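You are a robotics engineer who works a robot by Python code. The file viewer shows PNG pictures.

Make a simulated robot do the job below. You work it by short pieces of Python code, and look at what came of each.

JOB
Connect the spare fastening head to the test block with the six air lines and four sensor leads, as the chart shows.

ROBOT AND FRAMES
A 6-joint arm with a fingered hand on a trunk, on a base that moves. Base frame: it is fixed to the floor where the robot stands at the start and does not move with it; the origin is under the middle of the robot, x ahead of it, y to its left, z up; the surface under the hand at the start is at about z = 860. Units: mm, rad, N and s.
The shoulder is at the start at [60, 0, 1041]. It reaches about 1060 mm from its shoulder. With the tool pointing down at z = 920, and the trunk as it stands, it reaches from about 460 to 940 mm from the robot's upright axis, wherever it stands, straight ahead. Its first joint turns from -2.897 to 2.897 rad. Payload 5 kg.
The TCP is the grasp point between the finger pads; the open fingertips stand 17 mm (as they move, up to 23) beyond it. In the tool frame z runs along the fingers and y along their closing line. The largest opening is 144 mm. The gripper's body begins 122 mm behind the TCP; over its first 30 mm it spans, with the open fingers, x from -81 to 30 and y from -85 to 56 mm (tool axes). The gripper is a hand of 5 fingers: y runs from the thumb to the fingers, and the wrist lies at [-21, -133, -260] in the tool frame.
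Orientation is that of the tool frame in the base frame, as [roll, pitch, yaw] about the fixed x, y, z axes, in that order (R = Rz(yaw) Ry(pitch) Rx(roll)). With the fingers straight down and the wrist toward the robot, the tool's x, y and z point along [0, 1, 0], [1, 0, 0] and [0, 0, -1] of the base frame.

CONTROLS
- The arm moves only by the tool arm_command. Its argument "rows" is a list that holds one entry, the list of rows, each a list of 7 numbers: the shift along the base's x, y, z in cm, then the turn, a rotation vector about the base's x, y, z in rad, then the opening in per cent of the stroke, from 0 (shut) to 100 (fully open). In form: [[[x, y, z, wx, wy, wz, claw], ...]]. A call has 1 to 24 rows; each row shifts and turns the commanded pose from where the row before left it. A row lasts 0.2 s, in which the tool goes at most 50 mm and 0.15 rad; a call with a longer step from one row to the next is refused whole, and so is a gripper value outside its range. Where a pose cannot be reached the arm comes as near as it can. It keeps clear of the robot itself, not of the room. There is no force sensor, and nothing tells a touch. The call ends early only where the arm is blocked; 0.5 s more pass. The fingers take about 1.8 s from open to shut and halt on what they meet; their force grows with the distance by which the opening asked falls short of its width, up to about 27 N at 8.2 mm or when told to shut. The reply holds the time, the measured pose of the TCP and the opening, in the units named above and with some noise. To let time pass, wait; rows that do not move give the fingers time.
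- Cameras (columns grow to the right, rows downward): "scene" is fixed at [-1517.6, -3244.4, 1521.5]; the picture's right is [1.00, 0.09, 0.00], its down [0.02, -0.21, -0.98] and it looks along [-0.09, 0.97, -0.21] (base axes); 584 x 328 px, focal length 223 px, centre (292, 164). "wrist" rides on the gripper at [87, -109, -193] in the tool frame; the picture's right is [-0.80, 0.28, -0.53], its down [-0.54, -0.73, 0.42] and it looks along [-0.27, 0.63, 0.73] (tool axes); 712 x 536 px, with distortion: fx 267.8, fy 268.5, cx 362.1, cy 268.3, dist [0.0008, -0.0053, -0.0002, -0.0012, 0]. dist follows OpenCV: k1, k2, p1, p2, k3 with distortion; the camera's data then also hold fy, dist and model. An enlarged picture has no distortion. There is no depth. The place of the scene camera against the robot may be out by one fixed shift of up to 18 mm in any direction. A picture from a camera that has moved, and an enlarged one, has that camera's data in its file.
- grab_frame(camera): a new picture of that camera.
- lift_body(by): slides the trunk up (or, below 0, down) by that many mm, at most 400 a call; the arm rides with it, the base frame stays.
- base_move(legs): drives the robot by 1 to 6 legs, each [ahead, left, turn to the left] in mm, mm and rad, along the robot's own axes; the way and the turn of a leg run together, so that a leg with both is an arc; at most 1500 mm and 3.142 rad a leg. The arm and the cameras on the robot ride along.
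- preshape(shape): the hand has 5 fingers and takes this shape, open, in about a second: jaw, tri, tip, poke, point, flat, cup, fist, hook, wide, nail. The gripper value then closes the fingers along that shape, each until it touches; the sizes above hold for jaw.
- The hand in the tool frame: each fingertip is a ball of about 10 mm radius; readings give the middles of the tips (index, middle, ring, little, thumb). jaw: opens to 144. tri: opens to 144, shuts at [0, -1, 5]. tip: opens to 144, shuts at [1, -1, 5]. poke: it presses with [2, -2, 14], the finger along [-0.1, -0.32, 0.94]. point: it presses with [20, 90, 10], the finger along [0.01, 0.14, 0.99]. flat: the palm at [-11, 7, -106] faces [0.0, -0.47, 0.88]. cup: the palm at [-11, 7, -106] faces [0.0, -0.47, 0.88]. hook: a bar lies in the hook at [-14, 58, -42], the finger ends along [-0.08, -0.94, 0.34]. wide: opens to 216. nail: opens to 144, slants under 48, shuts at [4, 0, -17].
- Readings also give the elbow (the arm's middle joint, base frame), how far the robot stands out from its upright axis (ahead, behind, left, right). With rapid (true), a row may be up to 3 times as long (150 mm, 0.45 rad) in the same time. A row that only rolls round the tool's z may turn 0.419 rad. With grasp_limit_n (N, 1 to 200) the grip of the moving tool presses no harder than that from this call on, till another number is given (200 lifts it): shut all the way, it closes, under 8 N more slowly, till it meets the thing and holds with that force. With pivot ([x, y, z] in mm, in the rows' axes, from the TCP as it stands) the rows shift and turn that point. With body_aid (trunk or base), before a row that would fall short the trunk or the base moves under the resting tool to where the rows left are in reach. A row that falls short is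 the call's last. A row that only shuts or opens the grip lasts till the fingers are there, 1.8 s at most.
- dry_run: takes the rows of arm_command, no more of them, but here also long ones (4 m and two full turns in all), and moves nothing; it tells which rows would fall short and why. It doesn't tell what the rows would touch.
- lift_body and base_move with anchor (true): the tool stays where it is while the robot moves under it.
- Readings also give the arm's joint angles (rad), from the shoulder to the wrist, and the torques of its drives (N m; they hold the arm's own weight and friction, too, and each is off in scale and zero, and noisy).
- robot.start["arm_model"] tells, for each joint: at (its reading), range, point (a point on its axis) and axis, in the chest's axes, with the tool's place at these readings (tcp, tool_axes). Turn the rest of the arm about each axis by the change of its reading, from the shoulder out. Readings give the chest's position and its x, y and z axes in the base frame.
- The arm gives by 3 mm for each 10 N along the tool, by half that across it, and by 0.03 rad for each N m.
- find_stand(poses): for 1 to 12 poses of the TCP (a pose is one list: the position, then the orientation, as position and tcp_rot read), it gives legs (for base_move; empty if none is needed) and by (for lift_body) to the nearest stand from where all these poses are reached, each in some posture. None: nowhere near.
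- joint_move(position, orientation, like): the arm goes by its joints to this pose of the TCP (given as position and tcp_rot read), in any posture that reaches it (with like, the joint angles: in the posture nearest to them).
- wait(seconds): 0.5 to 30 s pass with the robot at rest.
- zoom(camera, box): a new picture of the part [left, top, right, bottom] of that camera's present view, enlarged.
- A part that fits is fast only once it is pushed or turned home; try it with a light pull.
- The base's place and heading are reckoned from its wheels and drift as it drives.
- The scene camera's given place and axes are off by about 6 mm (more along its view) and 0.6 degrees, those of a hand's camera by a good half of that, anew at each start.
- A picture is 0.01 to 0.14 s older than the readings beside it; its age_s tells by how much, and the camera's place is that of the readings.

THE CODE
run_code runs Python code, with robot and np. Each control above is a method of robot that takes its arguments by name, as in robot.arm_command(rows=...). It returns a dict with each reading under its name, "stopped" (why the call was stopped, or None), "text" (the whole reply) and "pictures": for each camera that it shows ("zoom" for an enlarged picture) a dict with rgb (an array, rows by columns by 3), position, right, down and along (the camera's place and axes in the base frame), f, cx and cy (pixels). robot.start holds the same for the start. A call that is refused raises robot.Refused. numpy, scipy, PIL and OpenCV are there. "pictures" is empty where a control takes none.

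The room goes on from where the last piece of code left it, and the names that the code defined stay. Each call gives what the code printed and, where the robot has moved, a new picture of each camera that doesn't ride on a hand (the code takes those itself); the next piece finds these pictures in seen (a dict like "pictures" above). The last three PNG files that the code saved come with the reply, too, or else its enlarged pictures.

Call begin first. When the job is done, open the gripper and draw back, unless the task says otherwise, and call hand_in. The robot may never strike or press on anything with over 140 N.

Request:
begin()

```text
The code runs in /workdir/runs/start0.
time_s: 0.0
position: [532.0, -85.1, 1121.7]
tcp_rot: [3.141, 0.001, 1.572]
width: 143.6
shape: jaw
fingertips: [[8.4, 80.9, 5.1], [-15.8, 82.6, 5.3], [-38.7, 83.0, -0.3], [-61.4, 80.1, -25.8], [-0.1, -83.0, 3.4]]
joint angles: [0.305, -0.272, 0.0, 1.963, -0.016, 0.984, -0.674]
joint torques: [-1.21, -12.83, 0.75, -17.38, 0.58, -1.73, 0.21]
elbow: [3.6, 15.1, 1388.5]
trunk travel left (down, up): [-450.0, 140.0]
robot x, y, heading: [-1.7, -0.1, -0.003]
stands out: [640.0, 319.0, 319.0, 319.0]
chest position: [0.9, 0.5, 1040.3]
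chest axes: [[1.0, 0.0, -0.0004], [0.0, 1.0, -0.0002], [0.0004, 0.0002, 1.0]]
at 0 s; pictures: scene
```

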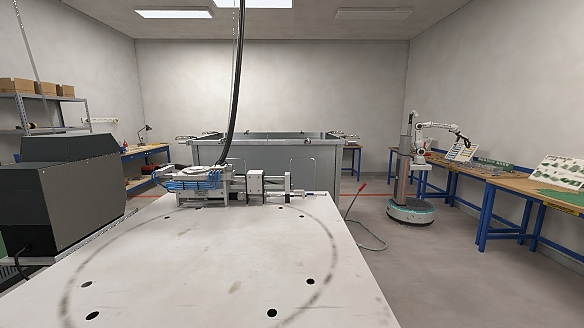

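```python
from PIL import Image
import cv2
print(robot.start.keys())
print(robot.start['arm_model'])
def save(p,name):
    Image.fromarray(p['rgb']).save(name)
r=robot.grab_frame(camera='wrist')
print(r['text'])
p=r['pictures']['wrist']; print({k:v for k,v in p.items() if k!='rgb'})
save(p,'w0.png')
r=robot.zoom(camera='scene',box=[380,90,584,240])
save(r['pictures']['zoom'],'z0.png')
r=robot.zoom(camera='scene',box=[420,115,520,185])
save(r['pictures']['zoom'],'z1.png')
```

```text
dict_keys(['stopped', 'text', 'time_s', 'position', 'tcp_rot', 'width', 'shape', 'fingertips', 'joint angles', 'joint torques', 'elbow', 'trunk travel left (down, up)', 'robot x, y, heading', 'stands out', 'chest position', 'chest axes', 'pictures', 'arm_model'])
{'at': [0.30596, -0.27245, 0.0, 1.96332, -0.01658, 0.98402, -0.67405], 'range': [[-2.86234, 2.86234], [-1.46608, 2.05949], [0.0, 0.0], [0.03491, 2.56563], [-2.86234, 2.86234], [-2.86234, 2.86234], [-3.00197, 3.00197]], 'point': [[59.7, -0.2, -171.4], [59.6, -0.2, 0.3], [32.3, 8.4, 102.5], [4.6, 17.0, 351.5], [133.4, -23.7, 374.6], [397.5, -107.1, 341.3], [439.6, -107.1, 285.4]], 'axis': [[0.0004, 0.0002, -1.0], [0.3012, 0.9536, 0.0003], [0.0, 0.0, 0.0], [0.3012, 0.9536, 0.0003], [0.9467, -0.299, -0.1194], [0.7327, 0.6766, -0.0737], [0.6021, 0.0002, -0.7984]], 'slides': [False, False, False, False, False, False, False], 'tcp': [530.9, -85.7, 81.2], 'tool_axes': [[0.0, 1.0, 0.0002], [1.0, 0.0, 0.0004], [0.0004, 0.0002, -1.0]]}
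taken
{'position': array([ 423.1,    2.7, 1313.9]), 'right': array([ 0.2839, -0.7954,  0.5355]), 'down': array([-0.7259, -0.5432, -0.4219]), 'along': array([ 0.6264, -0.2689, -0.7316]), 'f': 267.8, 'cx': 362.1, 'cy': 268.3, 'fy': 268.5, 'dist': array([ 0.0008, -0.0053, -0.0002, -0.0012,  0.    ]), 'model': 'radial', 'age_s': 0.024}
at 0 s; pictures: w0.png, z0.png, z1.png
```

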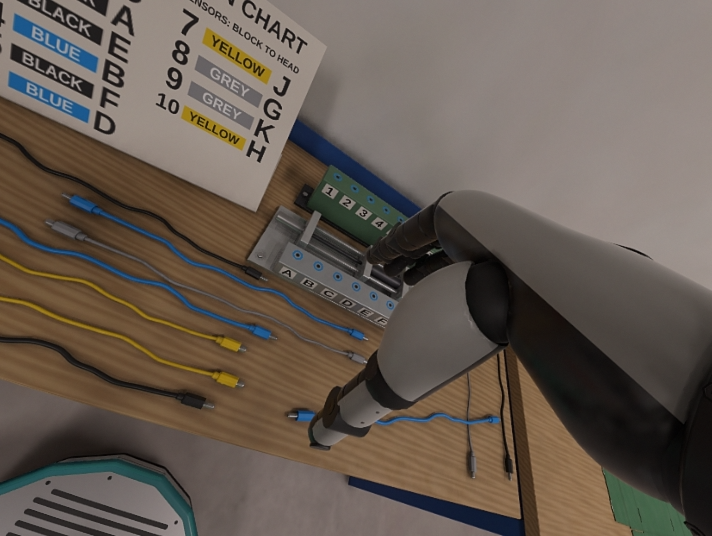

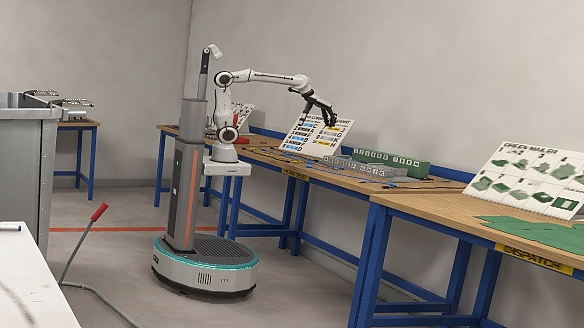

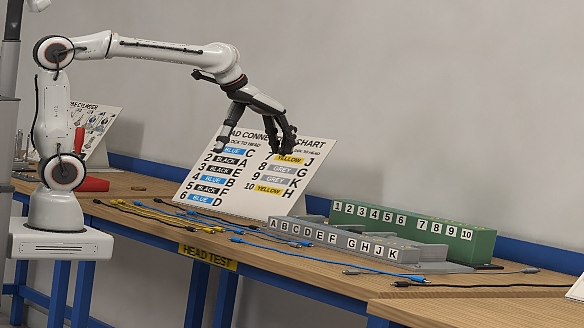

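```python
r=robot.zoom(camera='scene',box=[444,135,484,165]); save(r['pictures']['zoom'],'z0.png')
print({k:v for k,v in r['pictures']['zoom'].items() if k!='rgb'})
r=robot.zoom(camera='scene',box=[464,143,520,175]); save(r['pictures']['zoom'],'z1.png')
r=robot.zoom(camera='wrist',box=[220,150,440,330]); save(r['pictures']['zoom'],'z2.png')
print({k:v for k,v in r['pictures']['zoom'].items() if k!='rgb'}, r['pictures']['zoom']['rgb'].shape)
```

```text
{'position': array([-1517.6, -3244.4,  1521.5]), 'right': array([0.9962, 0.0873, 0.    ]), 'down': array([ 0.0185, -0.2108, -0.9774]), 'along': array([-0.0853,  0.9736, -0.2116]), 'f': 2435.5, 'cx': -1588.5, 'cy': 317.1, 'age_s': 0.067}
{'position': array([ 423.1,    2.7, 1313.9]), 'right': array([ 0.2839, -0.7954,  0.5355]), 'down': array([-0.7259, -0.5432, -0.4219]), 'along': array([ 0.6264, -0.2689, -0.7316]), 'f': 803.1, 'cx': 451.6, 'cy': 353.9, 'age_s': 0.024} (539, 712, 3)
at 0 s; pictures: z0.png, z1.png, z2.png
```

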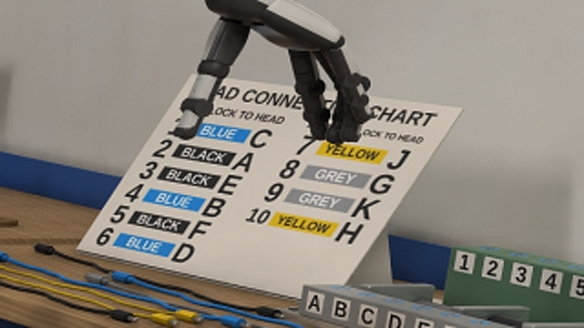

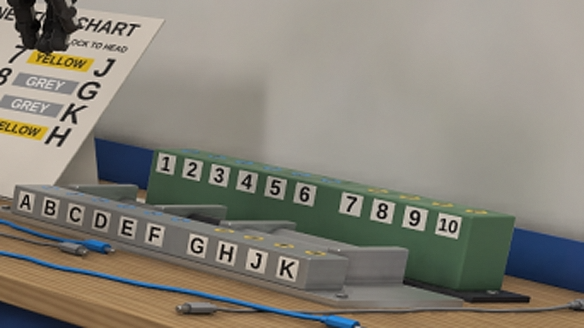

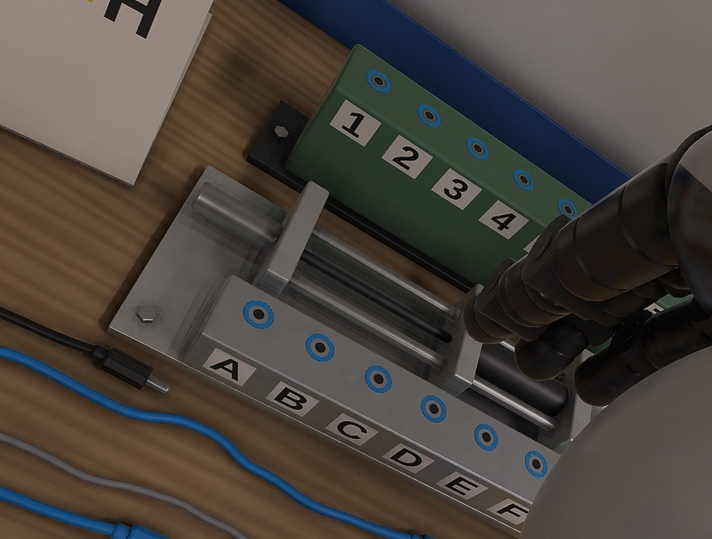

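```python
import time
from scipy.spatial.transform import Rotation as Rot
from scipy.optimize import least_squares
np.set_printoptions(precision=2,suppress=True,linewidth=160)
S={'r':robot.start}
def upd(r):
    if 'position' in r: S['r']=r
    return r
def pose(r=None):
    r=r or S['r']
    return np.array(r['position'],float),Rot.from_euler('xyz',r['tcp_rot']).as_matrix()
ims=[]
for sh in ['tip','tri','nail']:
    t=time.time()
    r=upd(robot.preshape(shape=sh)); print(sh,r['width'],r['fingertips'])
    for c in [50,30,20,10,0]:
        r=upd(robot.arm_command(rows=[[[0,0,0,0,0,0,c]]]))
        print(c,r['width'],r['fingertips'],r['time_s'])
        if c==10:
            g=robot.grab_frame(camera='wrist'); save(g['pictures']['wrist'],sh+'.png')
    print(time.time()-t)
print(r['text']); print(r['pictures'].keys())
```

```text
tip 140.1 [[0.1, 76.5, 5.7], [-13.0, -5.5, -60.4], [-36.8, -11.0, -70.7], [-52.0, -12.4, -81.9], [-0.1, -83.0, 3.4]]
50 70.2 [[0.5, 45.4, 4.9], [-12.9, -4.9, -67.8], [-36.4, -9.6, -78.1], [-52.4, -11.0, -87.9], [-0.1, -47.4, 4.4]] 2.8
30 41.9 [[0.0, 30.5, 6.1], [-12.1, -5.6, -67.4], [-34.7, -9.9, -77.4], [-52.4, -11.0, -87.9], [0.7, -32.9, 4.2]] 4.0
20 25.6 [[0.7, 23.9, 5.6], [-12.1, -5.2, -67.4], [-34.6, -9.8, -79.0], [-50.8, -11.0, -88.2], [-0.1, -25.1, 4.4]] 5.3
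10 14.1 [[0.9, 16.2, 5.7], [-12.1, -5.2, -67.4], [-34.6, -9.8, -79.0], [-50.9, -11.9, -87.2], [0.1, -16.3, 4.3]] 6.2
0 0.1 [[3.0, 6.2, 5.5], [-12.3, -5.4, -70.6], [-35.0, -9.8, -81.8], [-51.1, -11.5, -91.3], [1.2, -9.4, 4.5]] 7.3
8.910323143005371
tri 135.1 [[11.0, 77.1, 6.3], [-12.5, 76.9, 5.5], [-35.5, -9.9, -79.4], [-50.9, -11.4, -88.5], [0.8, -76.7, 4.3]]
50 72.8 [[13.4, 47.1, 6.1], [-12.8, 45.9, 6.4], [-35.5, -9.9, -79.4], [-51.6, -12.2, -88.5], [-0.4, -48.0, 3.5]] 10.0
30 43.7 [[12.7, 31.0, 6.2], [-11.7, 32.1, 4.9], [-35.5, -9.9, -79.4], [-50.9, -12.6, -88.6], [0.4, -32.6, 3.7]] 11.3
20 26.8 [[12.1, 23.5, 7.2], [-12.9, 24.5, 6.3], [-33.9, -10.4, -78.5], [-52.2, -13.1, -88.6], [0.2, -26.8, 4.8]] 12.6
10 16.9 [[12.4, 13.2, 4.4], [-12.6, 15.6, 4.5], [-35.2, -10.1, -80.7], [-52.0, -10.7, -89.0], [1.1, -13.3, 2.0]] 13.5
0 0.1 [[13.2, 5.0, 4.8], [-13.5, 4.5, 4.2], [-34.9, -10.1, -82.1], [-51.4, -11.7, -90.7], [0.2, -4.4, 3.1]] 14.6
7.7195210456848145
nail 135.4 [[0.7, 78.2, 5.6], [-13.2, -7.4, -63.1], [-35.9, -8.9, -81.5], [-51.6, -11.8, -87.8], [-0.3, -77.0, 4.6]]
50 71.9 [[-0.2, 44.6, 5.4], [-12.5, -4.9, -67.0], [-34.6, -10.6, -78.7], [-50.6, -11.9, -87.8], [-0.3, -46.3, 3.7]] 17.1
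30 45.7 [[1.6, 32.4, -16.2], [-12.5, -4.9, -67.0], [-34.6, -10.6, -78.7], [-50.6, -12.1, -87.3], [2.0, -32.7, -18.2]] 18.1
20 28.7 [[2.6, 23.8, -16.2], [-12.2, -5.0, -66.9], [-35.2, -10.4, -77.9], [-51.6, -12.1, -87.5], [2.9, -25.9, -16.1]] 19.4
10 13.5 [[4.7, 14.6, -17.3], [-11.4, -5.3, -68.8], [-34.8, -10.2, -79.6], [-51.5, -11.0, -88.9], [2.5, -17.8, -18.8]] 20.7
0 0.0 [[5.0, 7.3, -15.0], [-11.7, -4.9, -67.1], [-35.4, -10.2, -79.1], [-51.6, -12.3, -87.7], [3.0, -10.5, -17.8]] 21.8
7.329972267150879
time_s: 21.8
position: [532.3, -84.9, 1121.4]
tcp_rot: [3.141, 0.001, 1.572]
width: 0.0
shape: nail
fingertips: [[5.0, 7.3, -15.0], [-11.7, -4.9, -67.1], [-35.4, -10.2, -79.1], [-51.6, -12.3, -87.7], [3.0, -10.5, -17.8]]
joint angles: [0.305, -0.272, 0.0, 1.963, -0.017, 0.983, -0.674]
joint torques: [-1.18, -12.76, 0.73, -17.22, 0.52, -1.65, 0.2]
elbow: [8.0, 16.8, 1391.5]
joints allow a turn about the tool's z of: [2.443, -1.745]
trunk travel left (down, up): [-450.0, 140.0]
robot x, y, heading: [-1.7, -0.1, -0.003]
stands out: [602.0, 319.0, 319.0, 319.0]
chest position: [0.9, 0.5, 1040.3]
chest axes: [[1.0, 0.0, -0.0004], [0.0, 1.0, -0.0002], [0.0004, 0.0002, 1.0]]
dict_keys([])
at 22 s; pictures: scene, tip.png, tri.png, nail.png
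```

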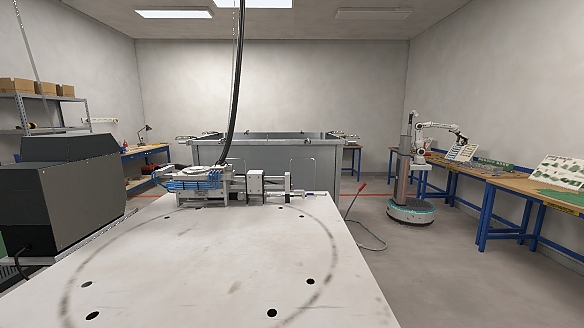

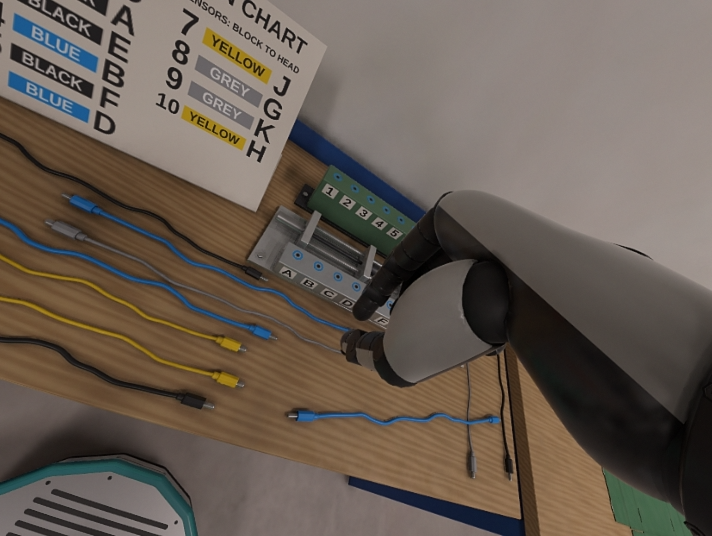

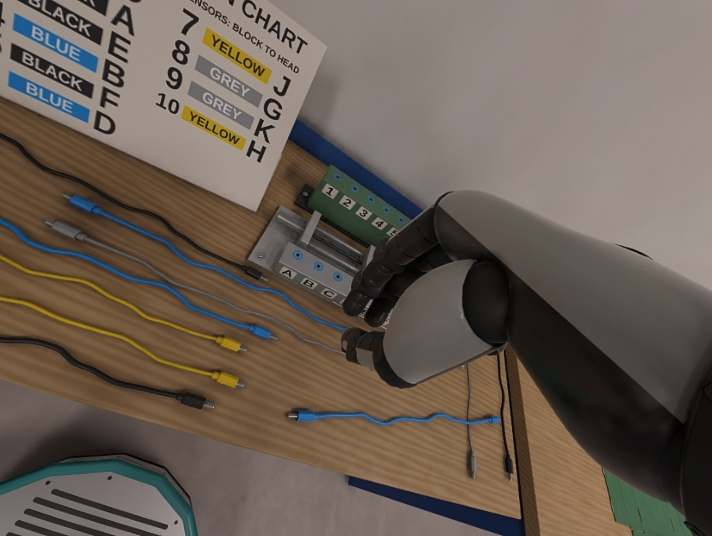

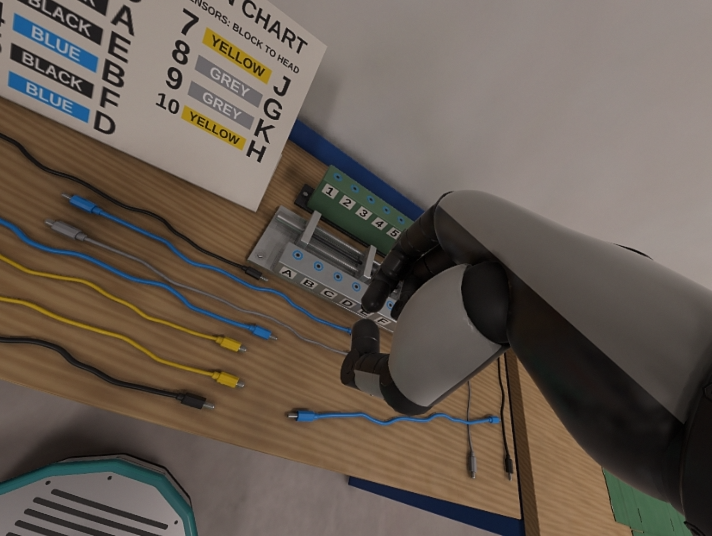

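```python
AM=robot.start['arm_model']
JI=[0,1,3,4,5,6]
AT=np.array(AM['at']); RNG=np.array(AM['range']); PT=np.array(AM['point']); AX=np.array(AM['axis'])
R0=np.array(AM['tool_axes']).T; P0=np.array(AM['tcp'])
def rv(v): return Rot.from_rotvec(v).as_matrix()
def fk(q,allp=False):
    R=np.eye(3); t=np.zeros(3); pts=[]; axs=[]
    for i in range(7):
        pts.append(R@PT[i]+t); axs.append(R@AX[i])
        if i==2: continue
        a=AX[i]/np.linalg.norm(AX[i])
        Ri=rv(a*(q[i]-AT[i])); ti=PT[i]-Ri@PT[i]
        t=R@ti+t; R=R@Ri
    if allp: return R@P0+t,R@R0,np.array(pts),np.array(axs)
    return R@P0+t,R@R0
def chest(r=None):
    r=r or S['r']; return np.array(r['chest position']),np.array(r['chest axes']).T
def ik(p,R,q0=None,ch=None,it=60):
    c,Rc=ch or chest()
    pc=Rc.T@(np.array(p)-c); Rt=Rc.T@R
    q=np.array(S['r']['joint angles'] if q0 is None else q0,float)
    for k in range(it):
        pp,RR,pts,axs=fk(q,True)
        e=np.r_[(pc-pp)/300,Rot.from_matrix(Rt@RR.T).as_rotvec()]
        if np.linalg.norm(e)<1e-4: break
        J=np.array([np.r_[np.cross(axs[i],pp-pts[i])/300,axs[i]] for i in JI]).T
        dq=J.T@np.linalg.solve(J@J.T+1e-4*np.eye(6),e)
        m=np.abs(dq).max()
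        if m>0.3: dq*=0.3/m
        q[JI]+=dq; q=np.clip(q,RNG[:,0],RNG[:,1])
    return q,np.linalg.norm(e)*300
G={'claw':0}
def rows_to(p0,Ra,p1,Rb,claw,step=30,astep=0.1):
    d=np.array(p1)-p0; w=Rot.from_matrix(Rb@Ra.T).as_rotvec()
    n=int(max(1,np.ceil(np.linalg.norm(d)/step),np.ceil(np.linalg.norm(w)/astep)))
    return [list(map(float,np.r_[d/n/10,w/n,claw]))]*n
def send(rows,**kw):
    for i in range(0,len(rows),24):
        r=upd(robot.arm_command(rows=[rows[i:i+24]],**kw))
        if r['stopped']: print('STOPPED',r['stopped']); print(r['text']); return r
    return r
def err(p,R):
    pp,RR=pose(); return np.r_[pp-p,np.degrees(Rot.from_matrix(RR@R.T).as_rotvec())]
RD=np.array([[0,1,0],[1,0,0],[0,0,-1.]]).T
def Rx(a): return rv([np.radians(a),0,0])
def Ry(a): return rv([0,np.radians(a),0])
def Rz(a): return rv([0,0,np.radians(a)])
SH=[]
def shot(name=None,box=None):
    if box is None:
        g=robot.grab_frame(camera='wrist'); p=g['pictures']['wrist']
    else:
        g=robot.zoom(camera='wrist',box=[int(round(b)) for b in box]); p=g['pictures']['zoom']
    p=dict(p); p['tcp']=pose(); p['q']=list(S['r']['joint angles']); p['tips']=S['r']['fingertips']
    SH.append(p); p['id']=len(SH)-1
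    if name: save(p,name)
    return p
upd(robot.preshape(shape='tip'))
p,R=pose()
r=send(rows_to(p,R,p+[-40,100,120],R,10)); print(r['position'],p+[-40,100,120]); 
g=robot.grab_frame(camera='wrist'); print(g.keys())
a=shot('a.png')
print(r['text'])
```

```text
[492.0, 15.5, 1242.8] [ 492.2   15.1 1241.4]
dict_keys(['stopped', 'text', 'taken', 'pictures'])
time_s: 24.5
position: [492.0, 15.5, 1242.8]
tcp_rot: [3.139, 0.002, 1.57]
width: 25.3
shape: tip
fingertips: [[0.3, 18.9, 6.0], [-11.8, -4.7, -67.4], [-35.2, -9.9, -79.2], [-51.6, -12.3, -87.7], [0.6, -28.4, 5.5]]
joint angles: [0.019, -0.386, 0.0, 1.759, -0.363, 1.323, -0.391]
joint torques: [-1.2, -9.46, 0.84, -16.87, -0.04, -1.91, 0.2]
elbow: [-37.5, 2.0, 1385.0]
joints allow a turn about the tool's z of: [1.745, -1.745]
trunk travel left (down, up): [-450.0, 140.0]
robot x, y, heading: [-1.7, -0.1, -0.003]
stands out: [551.0, 319.0, 319.0, 319.0]
chest position: [0.7, 0.7, 1040.2]
chest axes: [[1.0, -0.0001, -0.0002], [0.0001, 1.0, -0.0004], [0.0002, 0.0004, 1.0]]
at 25 s; pictures: scene, a.png
```

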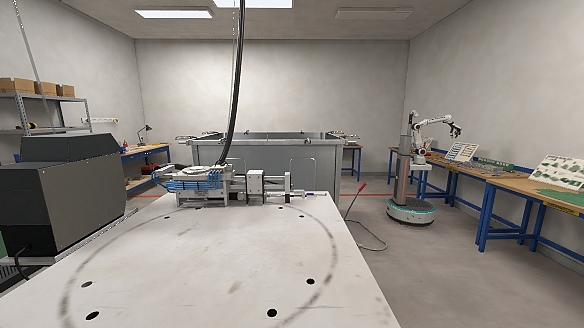

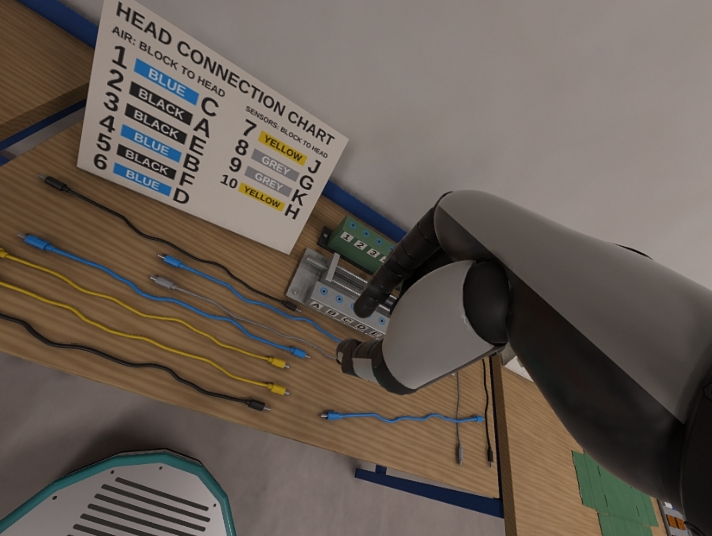

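```python
def goto(p,R,claw=None,step=35,astep=0.1,**kw):
    if claw is not None: G['claw']=claw
    p0,Ra=G.get('cmd') or pose()
    r=send(rows_to(p0,Ra,np.array(p,float),R,G['claw'],step,astep),**kw)
    G['cmd']=(np.array(p,float),R.copy())
    if r['stopped']: G['cmd']=None
    return r
def proj(c,P):
    P=np.asarray(P,float); d=P-c['position']
    z=d@c['along']; x=d@c['right']/z; y=d@c['down']/z
    if c.get('dist') is not None:
        k1,k2,p1,p2,k3=c['dist']; r2=np.minimum(x*x+y*y,4)
        s=1+k1*r2+k2*r2**2+k3*r2**3
        x,y=x*s+2*p1*x*y+p2*(r2+2*x*x), y*s+p1*(r2+2*y*y)+2*p2*x*y
    u=c['f']*x+c['cx']; v=c.get('fy',c['f'])*y+c['cy']
    u=np.where(z>0,u,-1e4)
    return np.stack([u,v],-1)
def ray(c,uv):
    x=(uv[0]-c['cx'])/c['f']; y=(uv[1]-c['cy'])/c.get('fy',c['f'])
    if c.get('dist') is not None:
        x,y=cv2.undistortPoints(np.array([[[x,y]]],float),np.eye(3),np.array(c['dist']))[0,0]
    d=c['along']+x*c['right']+y*c['down']; return d/np.linalg.norm(d)
def onz(c,uv,z):
    d=ray(c,uv); return c['position']+d*(z-c['position'][2])/d[2]
def tri(obs):
    A=np.zeros((3,3)); b=np.zeros(3)
    for c,uv in obs:
        d=ray(c,uv); M=np.eye(3)-np.outer(d,d); A+=M; b+=M@c['position']
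    P=np.linalg.solve(A,b)
    return P,[float(np.linalg.norm(np.cross(P-c['position'],ray(c,uv)))) for c,uv in obs]
def ortho(c,x0,x1,y0,y1,z,s=1.0,grid=50,name=None):
    xs=x1-np.arange(int((x1-x0)*s))/s; ys=y1-np.arange(int((y1-y0)*s))/s
    X,Y=np.meshgrid(xs,ys,indexing='ij')
    uv=proj(c,np.stack([X,Y,np.full_like(X,z)],-1)).astype(np.float32)
    im=cv2.remap(c['rgb'],uv[...,0],uv[...,1],cv2.INTER_CUBIC)
    im=np.ascontiguousarray((255*(im/255.)**0.75).astype(np.uint8))
    if grid:
        ov=im.copy()
        for x in np.arange(np.ceil(x0/grid)*grid,x1,grid):
            i=int(round((x1-x)*s)); cv2.line(ov,(0,i),(im.shape[1],i),(255,255,255),1); cv2.putText(im,str(int(x)),(2,i-2),0,0.4,(0,255,0),1);cv2.putText(ov,str(int(x)),(2,i-2),0,0.4,(0,255,0),1)
        for y in np.arange(np.ceil(y0/grid)*grid,y1,grid):
            j=int(round((y1-y)*s)); cv2.line(ov,(j,0),(j,im.shape[0]),(255,255,255),1); cv2.putText(im,str(int(y)),(j+2,12),0,0.4,(0,255,0),1);cv2.putText(ov,str(int(y)),(j+2,12),0,0.4,(0,255,0),1)
        im=cv2.addWeighted(im,0.8,ov,0.2,0)
    if name: Image.fromarray(im).save(name)
    return im
G['claw']=10
ortho(a,350,950,-750,750,860,0.9,name='o0.png')
Rv=Ry(20)@RD
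for P in [[560,-200,1130],[560,-450,1130]]:
    print(ik(P,Rv))
goto([580,-200,1130],Rv); print(err(*G['cmd'])); b=shot('b.png')
goto([580,-450,1130],Rv); print(err(*G['cmd'])); c=shot('c.png')
```

```text
(array([ 0.45,  0.19,  0.  ,  1.39, -0.33,  1.55, -0.92]), np.float64(0.010218611366273951))
(array([ 0.79,  0.81,  0.  ,  0.45, -0.48,  2.06, -1.44]), np.float64(0.028122700595259863))
[ 0.9  -2.1  -3.    0.4   0.49 -0.16]
[-0.6   8.8  -2.9   0.29 -0.03 -0.16]
at 29 s; pictures: scene, o0.png, b.png, c.png
```

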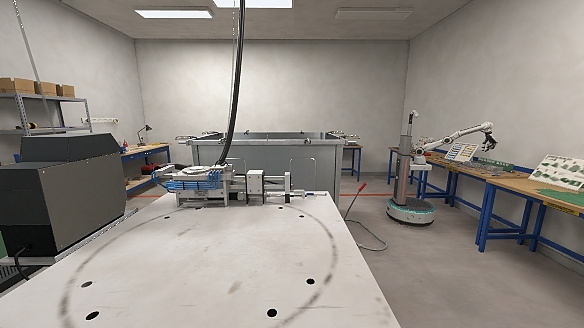

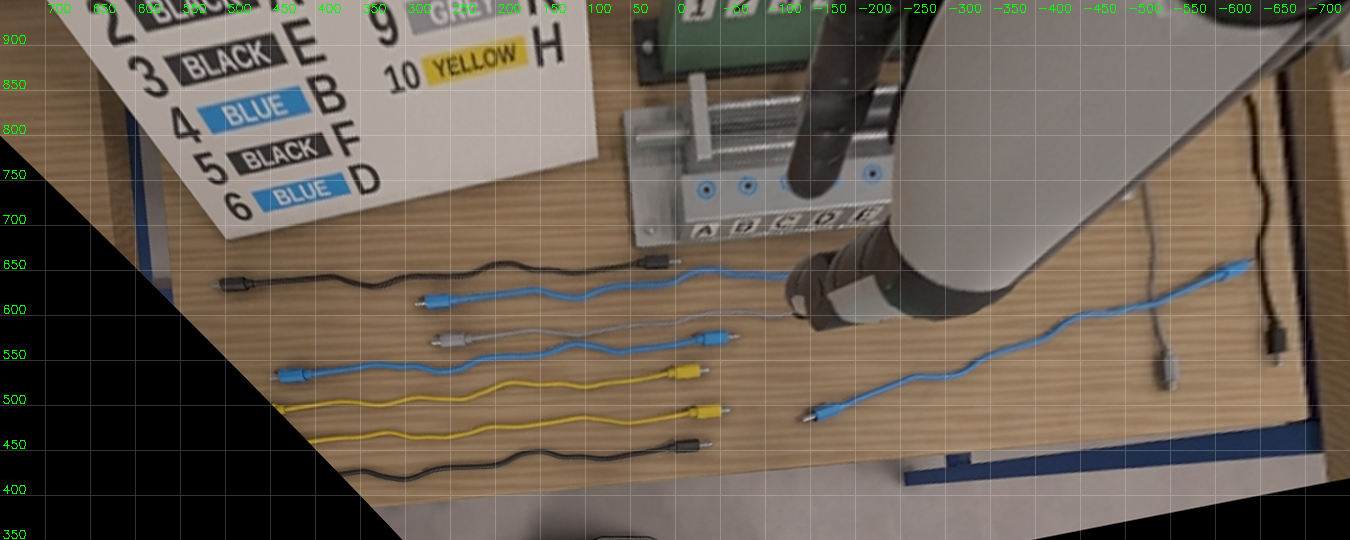

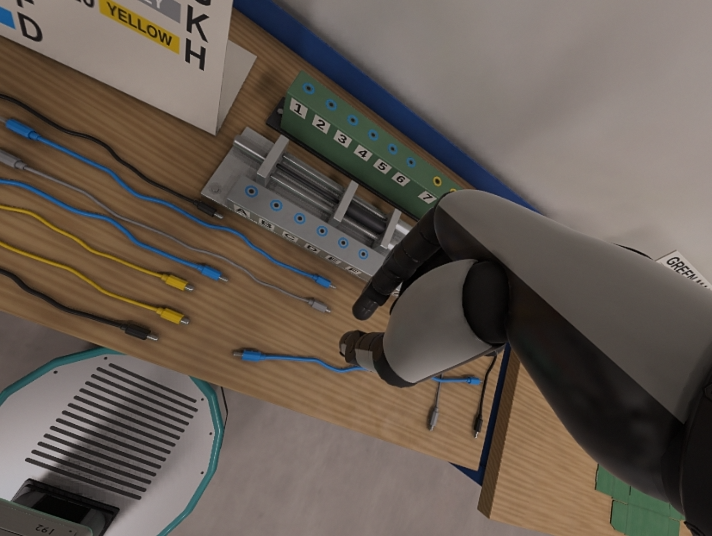

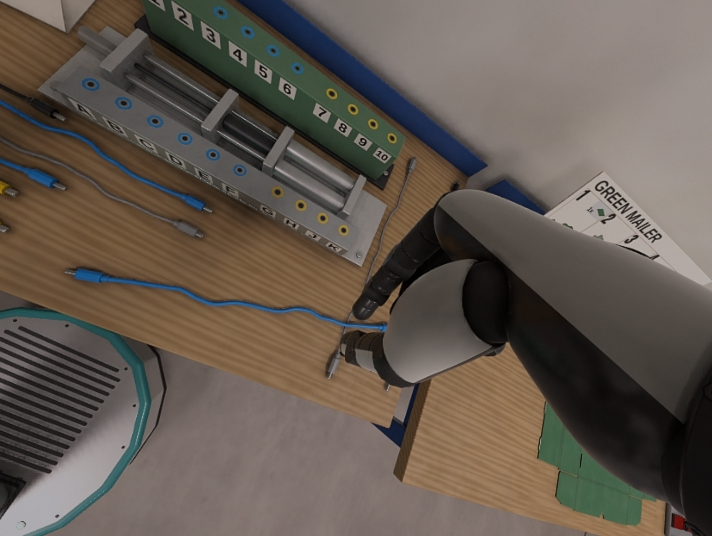

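```python
print(S['r']['text'])
upd(robot.wait(seconds=0.5)); print(err(*G['cmd']))
c=shot()
z1=shot('z1.png',[140,170,260,260])
z2=shot('z2.png',[260,170,380,260])
ortho(c,400,1050,-750,100,860,1.4,name='o0.png');
```

```text
time_s: 29.2
position: [579.4, -441.2, 1127.1]
tcp_rot: [-2.793, -0.005, 1.568]
width: 13.7
shape: tip
fingertips: [[0.6, 15.9, 6.0], [-11.8, -4.7, -67.4], [-34.8, -9.6, -78.0], [-51.6, -12.3, -87.7], [0.2, -18.1, 4.0]]
joint angles: [0.766, 0.927, 0.0, 0.243, -0.557, 2.183, -1.468]
joint torques: [-1.84, -32.74, 0.79, -13.8, 0.53, -0.06, 0.16]
elbow: [280.5, -209.9, 1224.0]
out of reach, approached as far as the arm can: row 8 (row 8: the arm is stretched; short by 9.0 mm and 0.0 rad)
joints allow a turn about the tool's z of: [1.745, 0.0]
trunk travel left (down, up): [-450.0, 140.0]
robot x, y, heading: [-1.7, -0.1, -0.003]
stands out: [679.0, 319.0, 319.0, 532.0]
chest position: [2.0, -0.8, 1040.1]
chest axes: [[1.0, 0.0, -0.0012], [0.0, 1.0, 0.001], [0.0012, -0.001, 1.0]]
[-0.6   9.1  -3.3   0.29 -0.03 -0.16]
at 30 s; pictures: scene, z1.png, z2.png, o0.png
```

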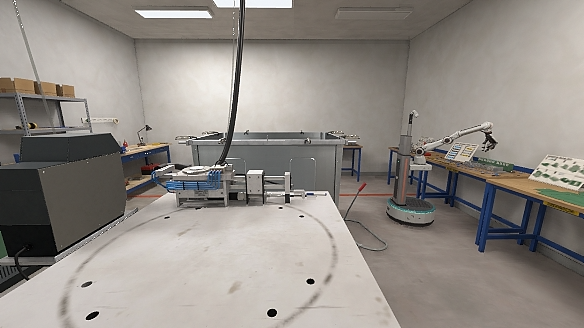

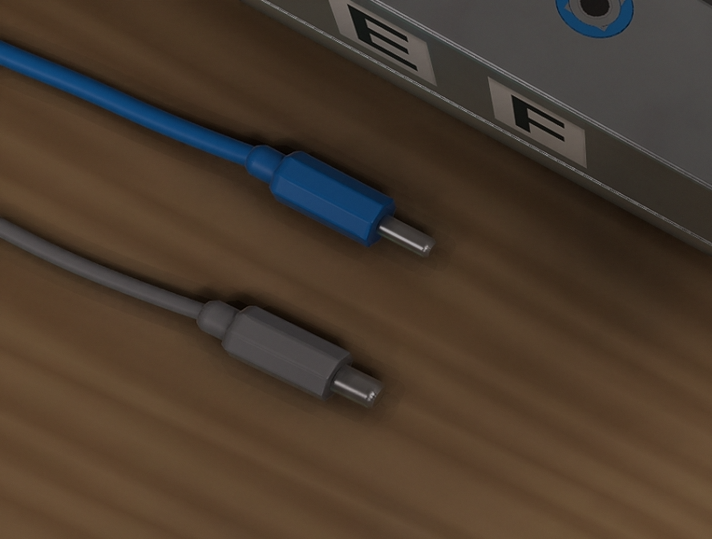

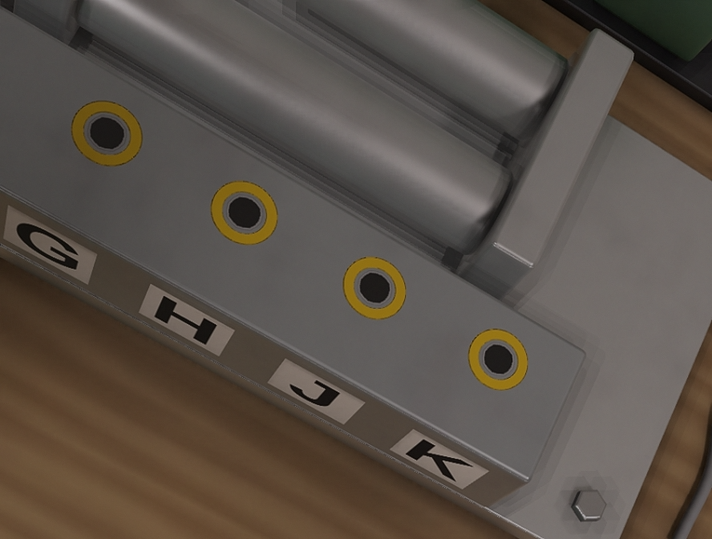

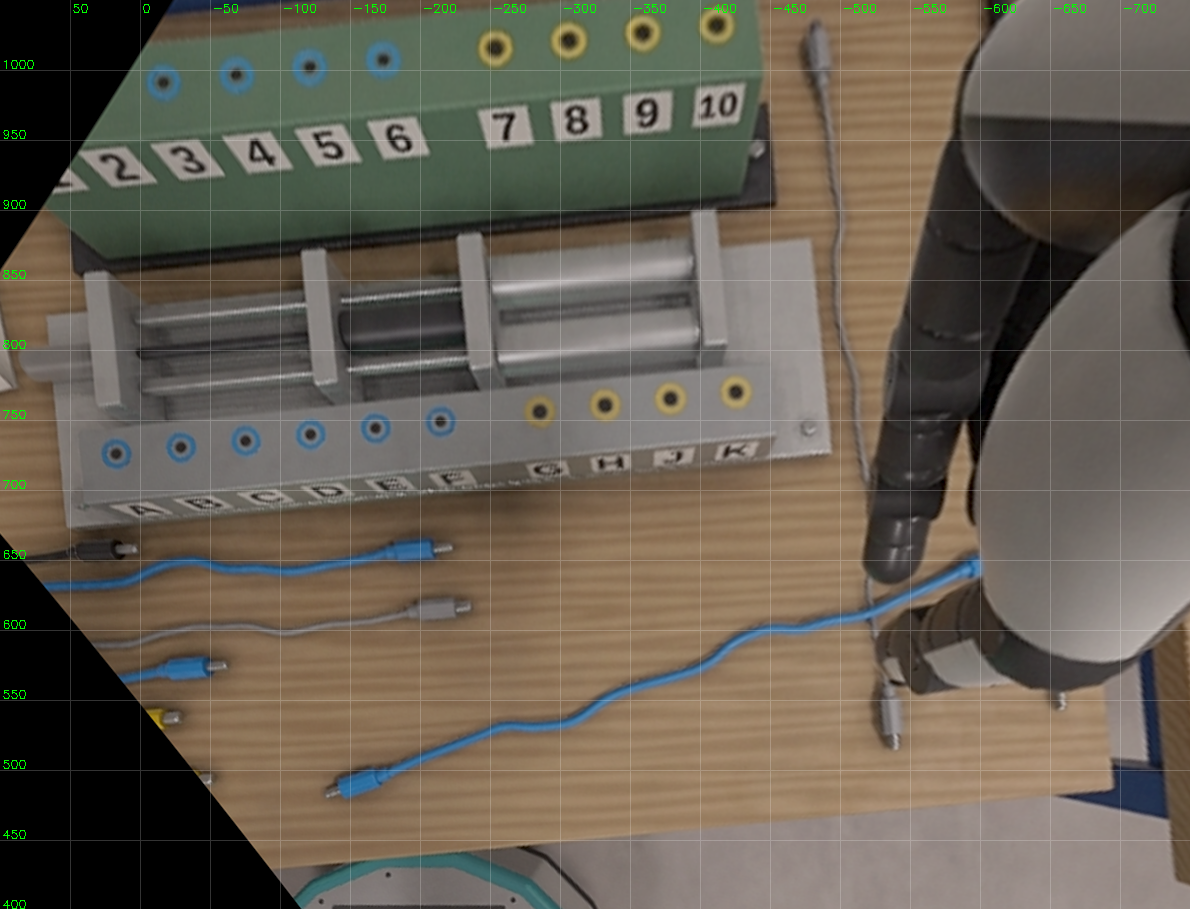

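```python
G['cmd']=None
ob={'A':[(251,191),(91,85)],'F':[(364,254),(240,170)],'3':[(354,120),(221,12)],'7':[(437,181),(332,93)]}
PP={}
for k,v in ob.items():
    P,e=tri([(b,v[0]),(c,v[1])]); print(k,P,e); PP[k]=P
zh=(PP['A'][2]+PP['F'][2])/2; zb=(PP['3'][2]+PP['7'][2])/2
for k,uv in zip('ABCDEFGHJK',[(91,85),(124,103),(156,121),(185,138),(213,155),(240,170),(277,191),(301,205),(322,218),(343,230)]):
    PP[k]=onz(c,uv,zh)
for k,uv in zip(['3','4','5','6','7','8','9','10'],[(221,12),(248,32),(273,51),(297,69),(332,93),(353,108),(373,124),(392,138)]):
    PP[k]=onz(c,uv,zb)
PP['2']=2*PP['3']-PP['4']; PP['1']=2*PP['2']-PP['3']
for k in PP: print(k,PP[k])
print(tri([(b,(331,285)),(c,(213,211))]), tri([(b,(233,354)),(c,(65,271))]), tri([(b,(201,194)),(c,(39,89))]))
```

```text
A [708.4  -19.1  905.99] [0.9254255776959961, 0.9254255776960361]
F [ 727.44 -230.06  912.48] [0.7499647176809682, 0.7499647176808414]
3 [898.   -87.92 962.74] [1.0496434032243336, 1.0496434032245798]
7 [ 918.78 -274.55  960.25] [0.05431548917498901, 0.054315489174826294]
A [706.2  -21.81 909.23]
F [ 728.   -229.21  909.23]
3 [897.72 -87.55 961.49]
7 [ 917.5  -274.81  961.49]
B [711.49 -62.57 909.23]
C [ 716.26 -104.58  909.23]
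D [ 719.96 -145.37  909.23]
E [ 722.96 -187.5   909.23]
G [ 734.8  -291.07  909.23]
H [ 738.97 -334.53  909.23]
J [ 741.67 -375.41  909.23]
K [ 746.12 -417.54  909.23]
4 [ 901.4  -129.47  961.49]
5 [ 904.44 -170.74  961.49]
6 [ 908.02 -212.22  961.49]
8 [ 922.65 -315.71  961.49]
9 [ 924.88 -358.45  961.49]
10 [ 929.28 -400.03  961.49]
2 [894.04 -45.64 961.49]
1 [890.36  -3.73 961.49]
(array([ 663.91, -220.01,  845.37]), [0.32026245693986394, 0.3202624569401651]) (array([ 482.89, -135.05,  866.92]), [0.009003499467661841, 0.009003499467567493]) (array([672.  ,  44.03, 868.42]), [0.9436557619997209, 0.9436557619996734])
at 30 s; pictures: none, as the robot has not moved
```

```python
from scipy import ndimage as ndi
HEAD=list('ABCDEFGHJK'); BLOCK=[str(i) for i in range(1,11)]
def isair(k): return k in 'ABCDEF' if k in HEAD else int(k)<=6
def sample(im,uv):
    uv=np.asarray(uv,np.float32); sh=uv.shape[:-1]; u=uv.reshape(-1,2)
    o=np.stack([ndi.map_coordinates(im[...,k].astype(np.float32),[u[:,1],u[:,0]],order=1,mode='nearest') for k in range(3)],-1)
    return o.reshape(sh+(3,))
def rect(c,P,h=20,s=8):
    g=(np.arange(int(2*h*s))-h*s+.5)/s
    X,Y=np.meshgrid(-g,-g,indexing='ij')
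    uv=proj(c,np.stack([P[0]+X,P[1]+Y,np.full_like(X,P[2])],-1)).astype(np.float32)
    return cv2.remap(c['rgb'],uv[...,0],uv[...,1],cv2.INTER_LINEAR),X,Y
def ringscore(im,air):
    f=im.astype(np.float32)+4
    s=f.sum(-1)
    return (f[...,2]-f[...,0])/s if air else (f[...,0]-f[...,2])/s
def findring(c,P,air,h=20,dbg=False):
    im,X,Y=rect(c,P,h)
    sc=cv2.GaussianBlur(ringscore(im,air),(0,0),1.0)
    # template
    g=(np.arange(193)-96)/8; rr=np.hypot(*np.meshgrid(g,g))
    ro=RO[air]
    T=((rr<ro)&(rr>ro-3)).astype(np.float32)
    m=cv2.matchTemplate(sc,T,cv2.TM_CCOEFF_NORMED); _,mv,_,loc=cv2.minMaxLoc(m)
    ci,cj=loc[1]+96,loc[0]+96
    th=np.linspace(0,2*np.pi,72,endpoint=False); rs=np.arange((ro-2)*8,(ro+2)*8,0.5)
    I=ci+np.sin(th)[:,None]*rs; J=cj+np.cos(th)[:,None]*rs
    pr=ndi.map_coordinates(sc,[I,J],order=1,mode='nearest')
    gr=-ndi.gaussian_filter1d(pr,2,axis=1,order=1); k=gr.argmax(1); gm=gr.max(1)
    ok=(gm>0.4*np.percentile(gm,80))&(k>0)&(k<len(rs)-1)
    if ok.sum()<15: return None
    pi=I[np.arange(72),k][ok]; pj=J[np.arange(72),k][ok]
    o=least_squares(lambda x:np.hypot(pi-x[0],pj-x[1])-x[2],[ci,cj,ro*8],loss='cauchy',f_scale=0.8)
    i,j,r_=o.x; inl=(np.abs(o.fun)<1.5).sum()
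    Q=np.array([P[0]-(i-h*8+.5)/8,P[1]-(j-h*8+.5)/8,P[2]])
    if dbg:
        cv2.circle(im,(int(j*16),int(i*16)),int(r_*16),(255,0,0),1,cv2.LINE_AA,4); return Q,r_/8,inl,mv,im
    return Q,r_/8,inl,mv
RO={True:9.0,False:9.5}
def zoomat(P,mag=6,name=None):
    c0=camnow(); uv=proj(c0,P); w,h=712/mag,536/mag
    u=np.clip(uv[0],w/2,712-w/2); v=np.clip(uv[1],h/2,536-h/2)
    return shot(name,[u-w/2,v-h/2,u+w/2,v+h/2])
c0=SH[0]; p_,R_=c0['tcp']
CT=R_.T@(c0['position']-p_); CR=R_.T@np.array([c0['right'],c0['down'],c0['along']]).T
print(CT,CR)
def camat(p,R):
    M=R@CR; return dict(position=p+R@CT,right=M[:,0],down=M[:,1],along=M[:,2],f=267.8,fy=268.5,cx=362.1,cy=268.3,dist=c0['dist'])
def camnow(): return camat(*pose())
t=time.time(); L=[]
for k in ['A','D','F','G','K','4','7','10']:
    z=zoomat(PP[k]); o=findring(z,PP[k],isair(k),dbg=True); print(k,o[:4],z['position'],z['along']); L.append(o[4])
print(time.time()-t)
Image.fromarray(np.vstack([np.hstack(L[:4]),np.hstack(L[4:])])).save('a.png')
for nm,P,R in [('pickU',[660,20,870],Rx(-50)@RD),('pickU',[455,-15,870],Rx(-50)@RD),('pickU',[660,-200,870],Rx(-50)@RD),('insA',[706,-20,940],Rx(40)@RD),('insK',[746,-417,940],Rx(40)@RD),('pickD',[600,300,870],Rx(35)@RD),('ins10',[929,-400,990],Rx(-55)@RD),('ins1',[890,0,990],Rx(-55)@RD),('ins1',[890,0,990],Rz(30)@Rx(-55)@RD)]:
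    print(nm,ik(P,R,q0=AT))
```

```text
[  86.13 -108.97 -192.56] [[-0.8  -0.54 -0.27]
 [ 0.28 -0.73  0.62]
 [-0.53  0.42  0.73]]
A (array([707.45, -21.01, 909.23]), np.float64(9.451477248200623), np.int64(72), 0.889599084854126) [ 543.7 -355.  1346.3] [ 0.34 -0.26 -0.9 ]
D (array([ 719.84, -145.86,  909.23]), np.float64(9.467183400273631), np.int64(72), 0.8855390548706055) [ 543.7 -355.  1346.3] [ 0.34 -0.26 -0.9 ]
F (array([ 728.15, -229.32,  909.23]), np.float64(9.464078231596279), np.int64(72), 0.8458954095840454) [ 543.7 -355.  1346.3] [ 0.34 -0.26 -0.9 ]
G (array([ 734.54, -293.15,  909.23]), np.float64(9.512606181338018), np.int64(72), 0.9480430483818054) [ 543.7 -355.  1346.3] [ 0.34 -0.26 -0.9 ]
K (array([ 747.04, -419.12,  909.23]), np.float64(9.566601266931368), np.int64(72), 0.9462389349937439) [ 543.7 -355.  1346.3] [ 0.34 -0.26 -0.9 ]
4 (array([ 901.99, -129.18,  961.49]), np.float64(9.528304650686115), np.int64(72), 0.8846110701560974) [ 543.7 -355.  1346.3] [ 0.34 -0.26 -0.9 ]
7 (array([ 917.11, -275.5 ,  961.49]), np.float64(9.662082193850091), np.int64(68), 0.9214276671409607) [ 543.7 -355.  1346.3] [ 0.34 -0.26 -0.9 ]
10 (array([ 930.11, -400.77,  961.49]), np.float64(9.700186859616851), np.int64(71), 0.9185002446174622) [ 543.7 -355.  1346.3] [ 0.34 -0.26 -0.9 ]
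10.01378083229065
pickU (array([-0.42,  0.5 ,  0.  ,  1.9 , -1.72,  1.11,  0.85]), np.float64(6.495425400110645e-05))
pickU (array([-0.58,  0.09,  0.  ,  2.52, -1.76,  1.19,  1.09]), np.float64(0.0003104755229148552))
pickU (array([ 0.03,  0.41,  0.  ,  2.05, -2.04,  0.77,  1.05]), np.float64(0.009950404235559537))
insA (array([ 0.38,  0.47,  0.  ,  1.73,  0.93,  0.99, -1.21]), np.float64(0.025702431297156096))
insK (array([ 0.83,  1.45,  0.  ,  0.03,  0.27,  1.93, -1.14]), np.float64(49.31890464585133))
pickD (array([-0.32,  0.3 ,  0.  ,  2.17,  2.04,  0.34, -1.59]), np.float64(7.555147735374596e-05))
ins10 (array([ 0.26,  1.35,  0.  ,  0.12, -0.97,  0.92, -0.57]), np.float64(1.163337035418056))
ins1 (array([-0.28,  0.97,  0.  ,  0.81, -1.49,  1.25,  0.04]), np.float64(7.70862069818238e-05))
ins1 (array([-0.18,  0.62,  0.  ,  1.41, -1.56,  0.49,  0.36]), np.float64(3.41791227971029e-05))
at 30 s; pictures: a.png
```

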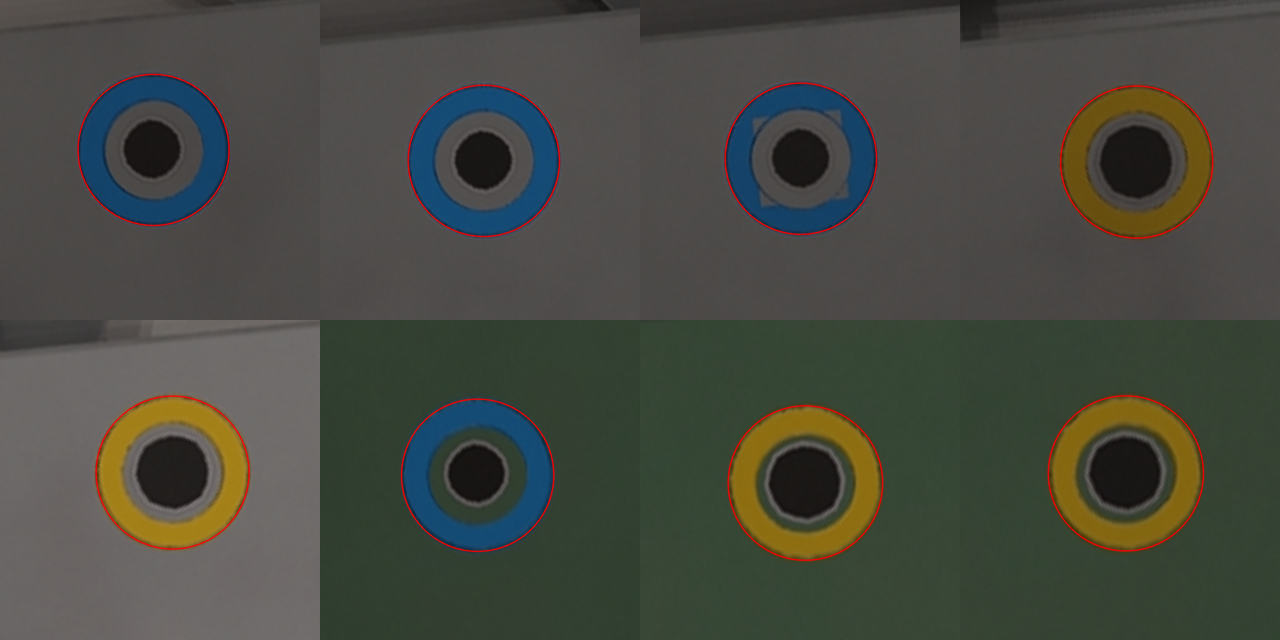

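```python
RO={True:9.5,False:9.5}
def goto(p,R,claw=None,step=35,astep=0.1,**kw):
    if claw is not None: G['claw']=claw
    p0,Ra=G.get('cmd') or pose()
    r=send(rows_to(p0,Ra,np.array(p,float),R,G['claw'],step,astep),**kw)
    G['cmd']=(np.array(p,float),R.copy())
    if r['stopped'] or 'out of reach' in r['text']:
        G['cmd']=None; print([l for l in r['text'].split('\n') if 'reach' in l])
    return r
def send(rows,**kw):
    for i in range(0,len(rows),24):
        r=upd(robot.arm_command(rows=[rows[i:i+24]],**kw))
        if r['stopped']: print('STOPPED',r['stopped']); print(r['text']); return r
        if 'out of reach' in r['text']: return r
    return r
HM=np.array([(335,365),(335,330),(350,300),(390,245),(440,185),(712,280),(712,536),(600,480),(500,360),(400,395)],np.float32)
def visible(P,m=12):
    uv=proj(camnow(),P)
    return 30<uv[0]<680 and 25<uv[1]<510 and cv2.pointPolygonTest(HM,(float(uv[0]),float(uv[1])),True)<-m
CAL=[]
def calshots(keys):
    v=len(set(o['v'] for o in CAL)); n=[]
    for k in keys:
        if not visible(PP[k]): continue
        z=zoomat(PP[k],5); o=findring(z,PP[k],isair(k))
        if o is None or o[2]<55 or o[3]<0.7: continue
        CAL.append(dict(v=v,k=k,c={a:b for a,b in z.items() if a!='rgb'},uv=proj(z,o[0]),Q=o[0])); n.append(k)
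    print(n)
KS=['A','C','F','G','K','1','4','7','10']
calshots(KS)
for P,R in [([620,-330,1080],RD),([640,-200,1060],Rx(35)@RD),([640,-120,1060],Rz(-25)@RD)]:
    print(ik(P,R)); goto(P,R); upd(robot.wait(seconds=0.5)); print(err(P,R)); calshots(KS)
shot('a.png');
```

```text
['A', 'C', 'F', 'G', 'K', '4', '7', '10']
(array([ 0.69,  0.29,  0.  ,  1.44,  0.19,  1.1 , -1.19]), np.float64(0.00024540452599071773))
[-0.1   0.1   3.4  -0.34  0.15 -0.16]
['A', 'C', 'F', 'G', '1', '4', '7']
(array([ 0.69,  0.41,  0.  ,  1.48,  0.51,  1.41, -1.21]), np.float64(0.01097695842411605))
[ 0.5  -0.4   0.4  -0.11  0.12  0.1 ]
['A', 'C', '1', '4']
(array([ 0.18,  0.04,  0.  ,  1.81, -0.45,  0.79,  0.19]), np.float64(0.000529944713827017))
[-0.8   1.   -0.3   0.06  0.13  0.03]
['A', 'C', '1', '4', '7']
at 38 s; pictures: scene, a.png
```

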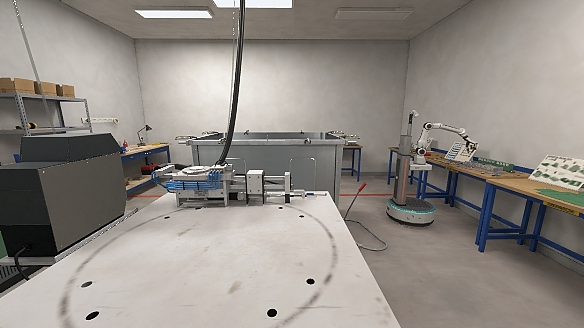

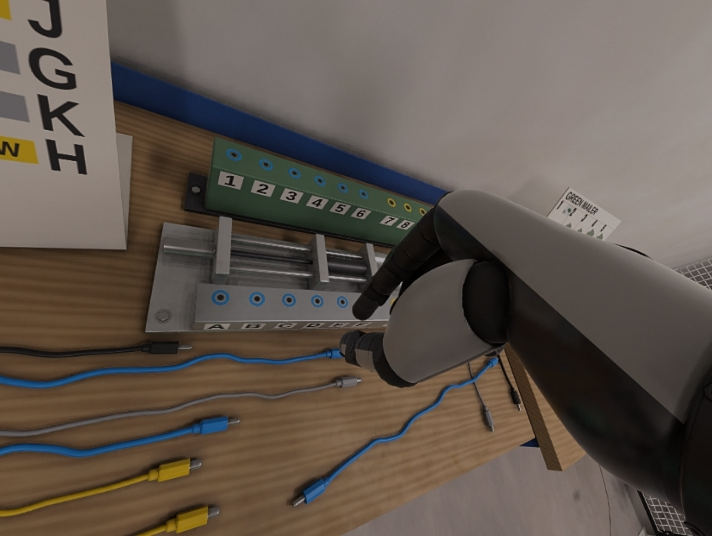

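```python
for P,R in [([640,-200,1040],Rz(-15)@Rx(-40)@RD),([700,-330,1030],Rx(-45)@RD),([700,-400,1040],Rz(10)@Rx(-20)@RD),([690,-280,1020],Rz(25)@RD),([700,-120,1010],Rx(30)@RD)]:
    q,e=ik(P,R); print(q,e)
    if e>1: continue
    goto(P,R); upd(robot.wait(seconds=0.5)); print(err(P,R)); calshots(KS+['B','E','H'])
shot('a.png')
def portmodel(x):
    # x: hx,hy,hz,hang,bx,by,bz,bang,pitch,gap
    o={}
    for keys,(a,b_,z,an) in ((HEAD,x[0:4]),(BLOCK,x[4:8])):
        for i,k in enumerate(keys):
            s=i*x[8]+(x[9] if i>5 else 0)
            o[k]=np.array([a+s*np.sin(an),b_-s*np.cos(an),z])
    return o
def corr(c,dt,dw):
    M=np.array([c['right'],c['down'],c['along']]).T
    U,_,Vt=np.linalg.svd(M); M=U@Vt
    M2=M@rv(dw); c=dict(c); c['position']=c['position']+M@dt
    c['right'],c['down'],c['along']=M2.T
    return c
def res(x):
    pm=portmodel(x[6:16]); out=[]
    nv=(len(x)-16)//6
    for o in CAL:
        e=x[16+6*o['v']:22+6*o['v']]
        c=corr(o['c'],x[:3]+e[:3],x[3:6]+e[3:])
        d=np.linalg.norm(pm[o['k']]-c['position'])
        out+=list((proj(c,pm[o['k']])-o['uv'])/c['f']*d/0.08)
    e=x[16:].reshape(-1,6)
    return np.r_[out,(e[:,:3]/0.4).ravel(),(e[:,3:]/0.0012).ravel()]
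nv=max(o['v'] for o in CAL)+1
x0=np.r_[np.zeros(6),707,-21,909,0.1,890,-4,961,0.1,42,21,np.zeros(6*nv)]
o=least_squares(res,x0,x_scale='jac'); XC=o.x
print(XC[:3],np.degrees(XC[3:6]),XC[6:16],np.degrees(XC[[9,13]]),np.std(o.fun[:2*len(CAL)])*0.08)
print(XC[16:].reshape(-1,6)*[1,1,1,57.3,57.3,57.3])
print(np.sqrt(np.diag(np.linalg.inv(o.jac.T@o.jac)))[:16])
```

```text
[ 0.04  0.18  0.    1.81 -1.3   0.96  0.35] 9.809597873126451e-06
[ 0.6   0.9   2.4  -0.22  0.27 -0.17]
['A', 'C', 'F', 'G', '4', 'B', 'E', 'H']
[ 0.31  0.31  0.    1.71 -1.2   0.48  0.15] 7.315988929019313e-05
[ 0.1  -0.5  -0.2  -0.09  0.23  0.07]
['F', 'G', 'K', 'E', 'H']
[ 0.62  0.49  0.    1.29  0.16  0.83 -1.33] 0.007797314337898089
[ 0.2   0.    0.8  -0.12  0.34  0.14]
['C', 'F', 'G', 'K', '4', 'E', 'H']
[ 0.6   0.55  0.    1.22  0.26  1.29 -1.61] 0.007106933289458942
[-0.3  -0.9   0.6  -0.03  0.34 -0.18]
['A', 'C', 'F', '1', '4', 'B', 'E']
[ 0.49  0.42  0.    1.55  0.6   1.1  -1.08] 5.5539370666521454e-05
[ 0.1   0.9   0.7   0.02 -0.08 -0.15]
['A', '1', 'B']
[-0.83  1.7   0.37] [ 0.19 -0.28  0.2 ] [706.57 -17.98 910.28   0.1  890.69  -0.42 960.31   0.1   42.    22.  ] [5.44 5.46] 0.019184853391950325
[[ 0.03 -0.07  0.18 -0.   -0.04 -0.01]
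 [ 0.01 -0.14  0.35 -0.01  0.   -0.  ]
 [ 0.04 -0.3   0.37  0.03  0.03 -0.03]
 [-0.1   0.07 -0.74  0.   -0.1   0.06]
 [-0.29  0.02  0.44  0.04  0.   -0.03]
 [-0.06  0.17 -0.06  0.02  0.01 -0.04]
 [ 0.16  0.34 -0.52 -0.07 -0.02  0.09]
 [ 0.05 -0.21 -0.35  0.03  0.07 -0.04]
 [ 0.15  0.12  0.33 -0.04  0.04 -0.  ]]
[0.49 0.67 0.7  0.   0.   0.   0.78 0.49 0.56 0.   0.69 0.53 0.55 0.   0.07 0.06]
at 50 s; pictures: scene, a.png
```

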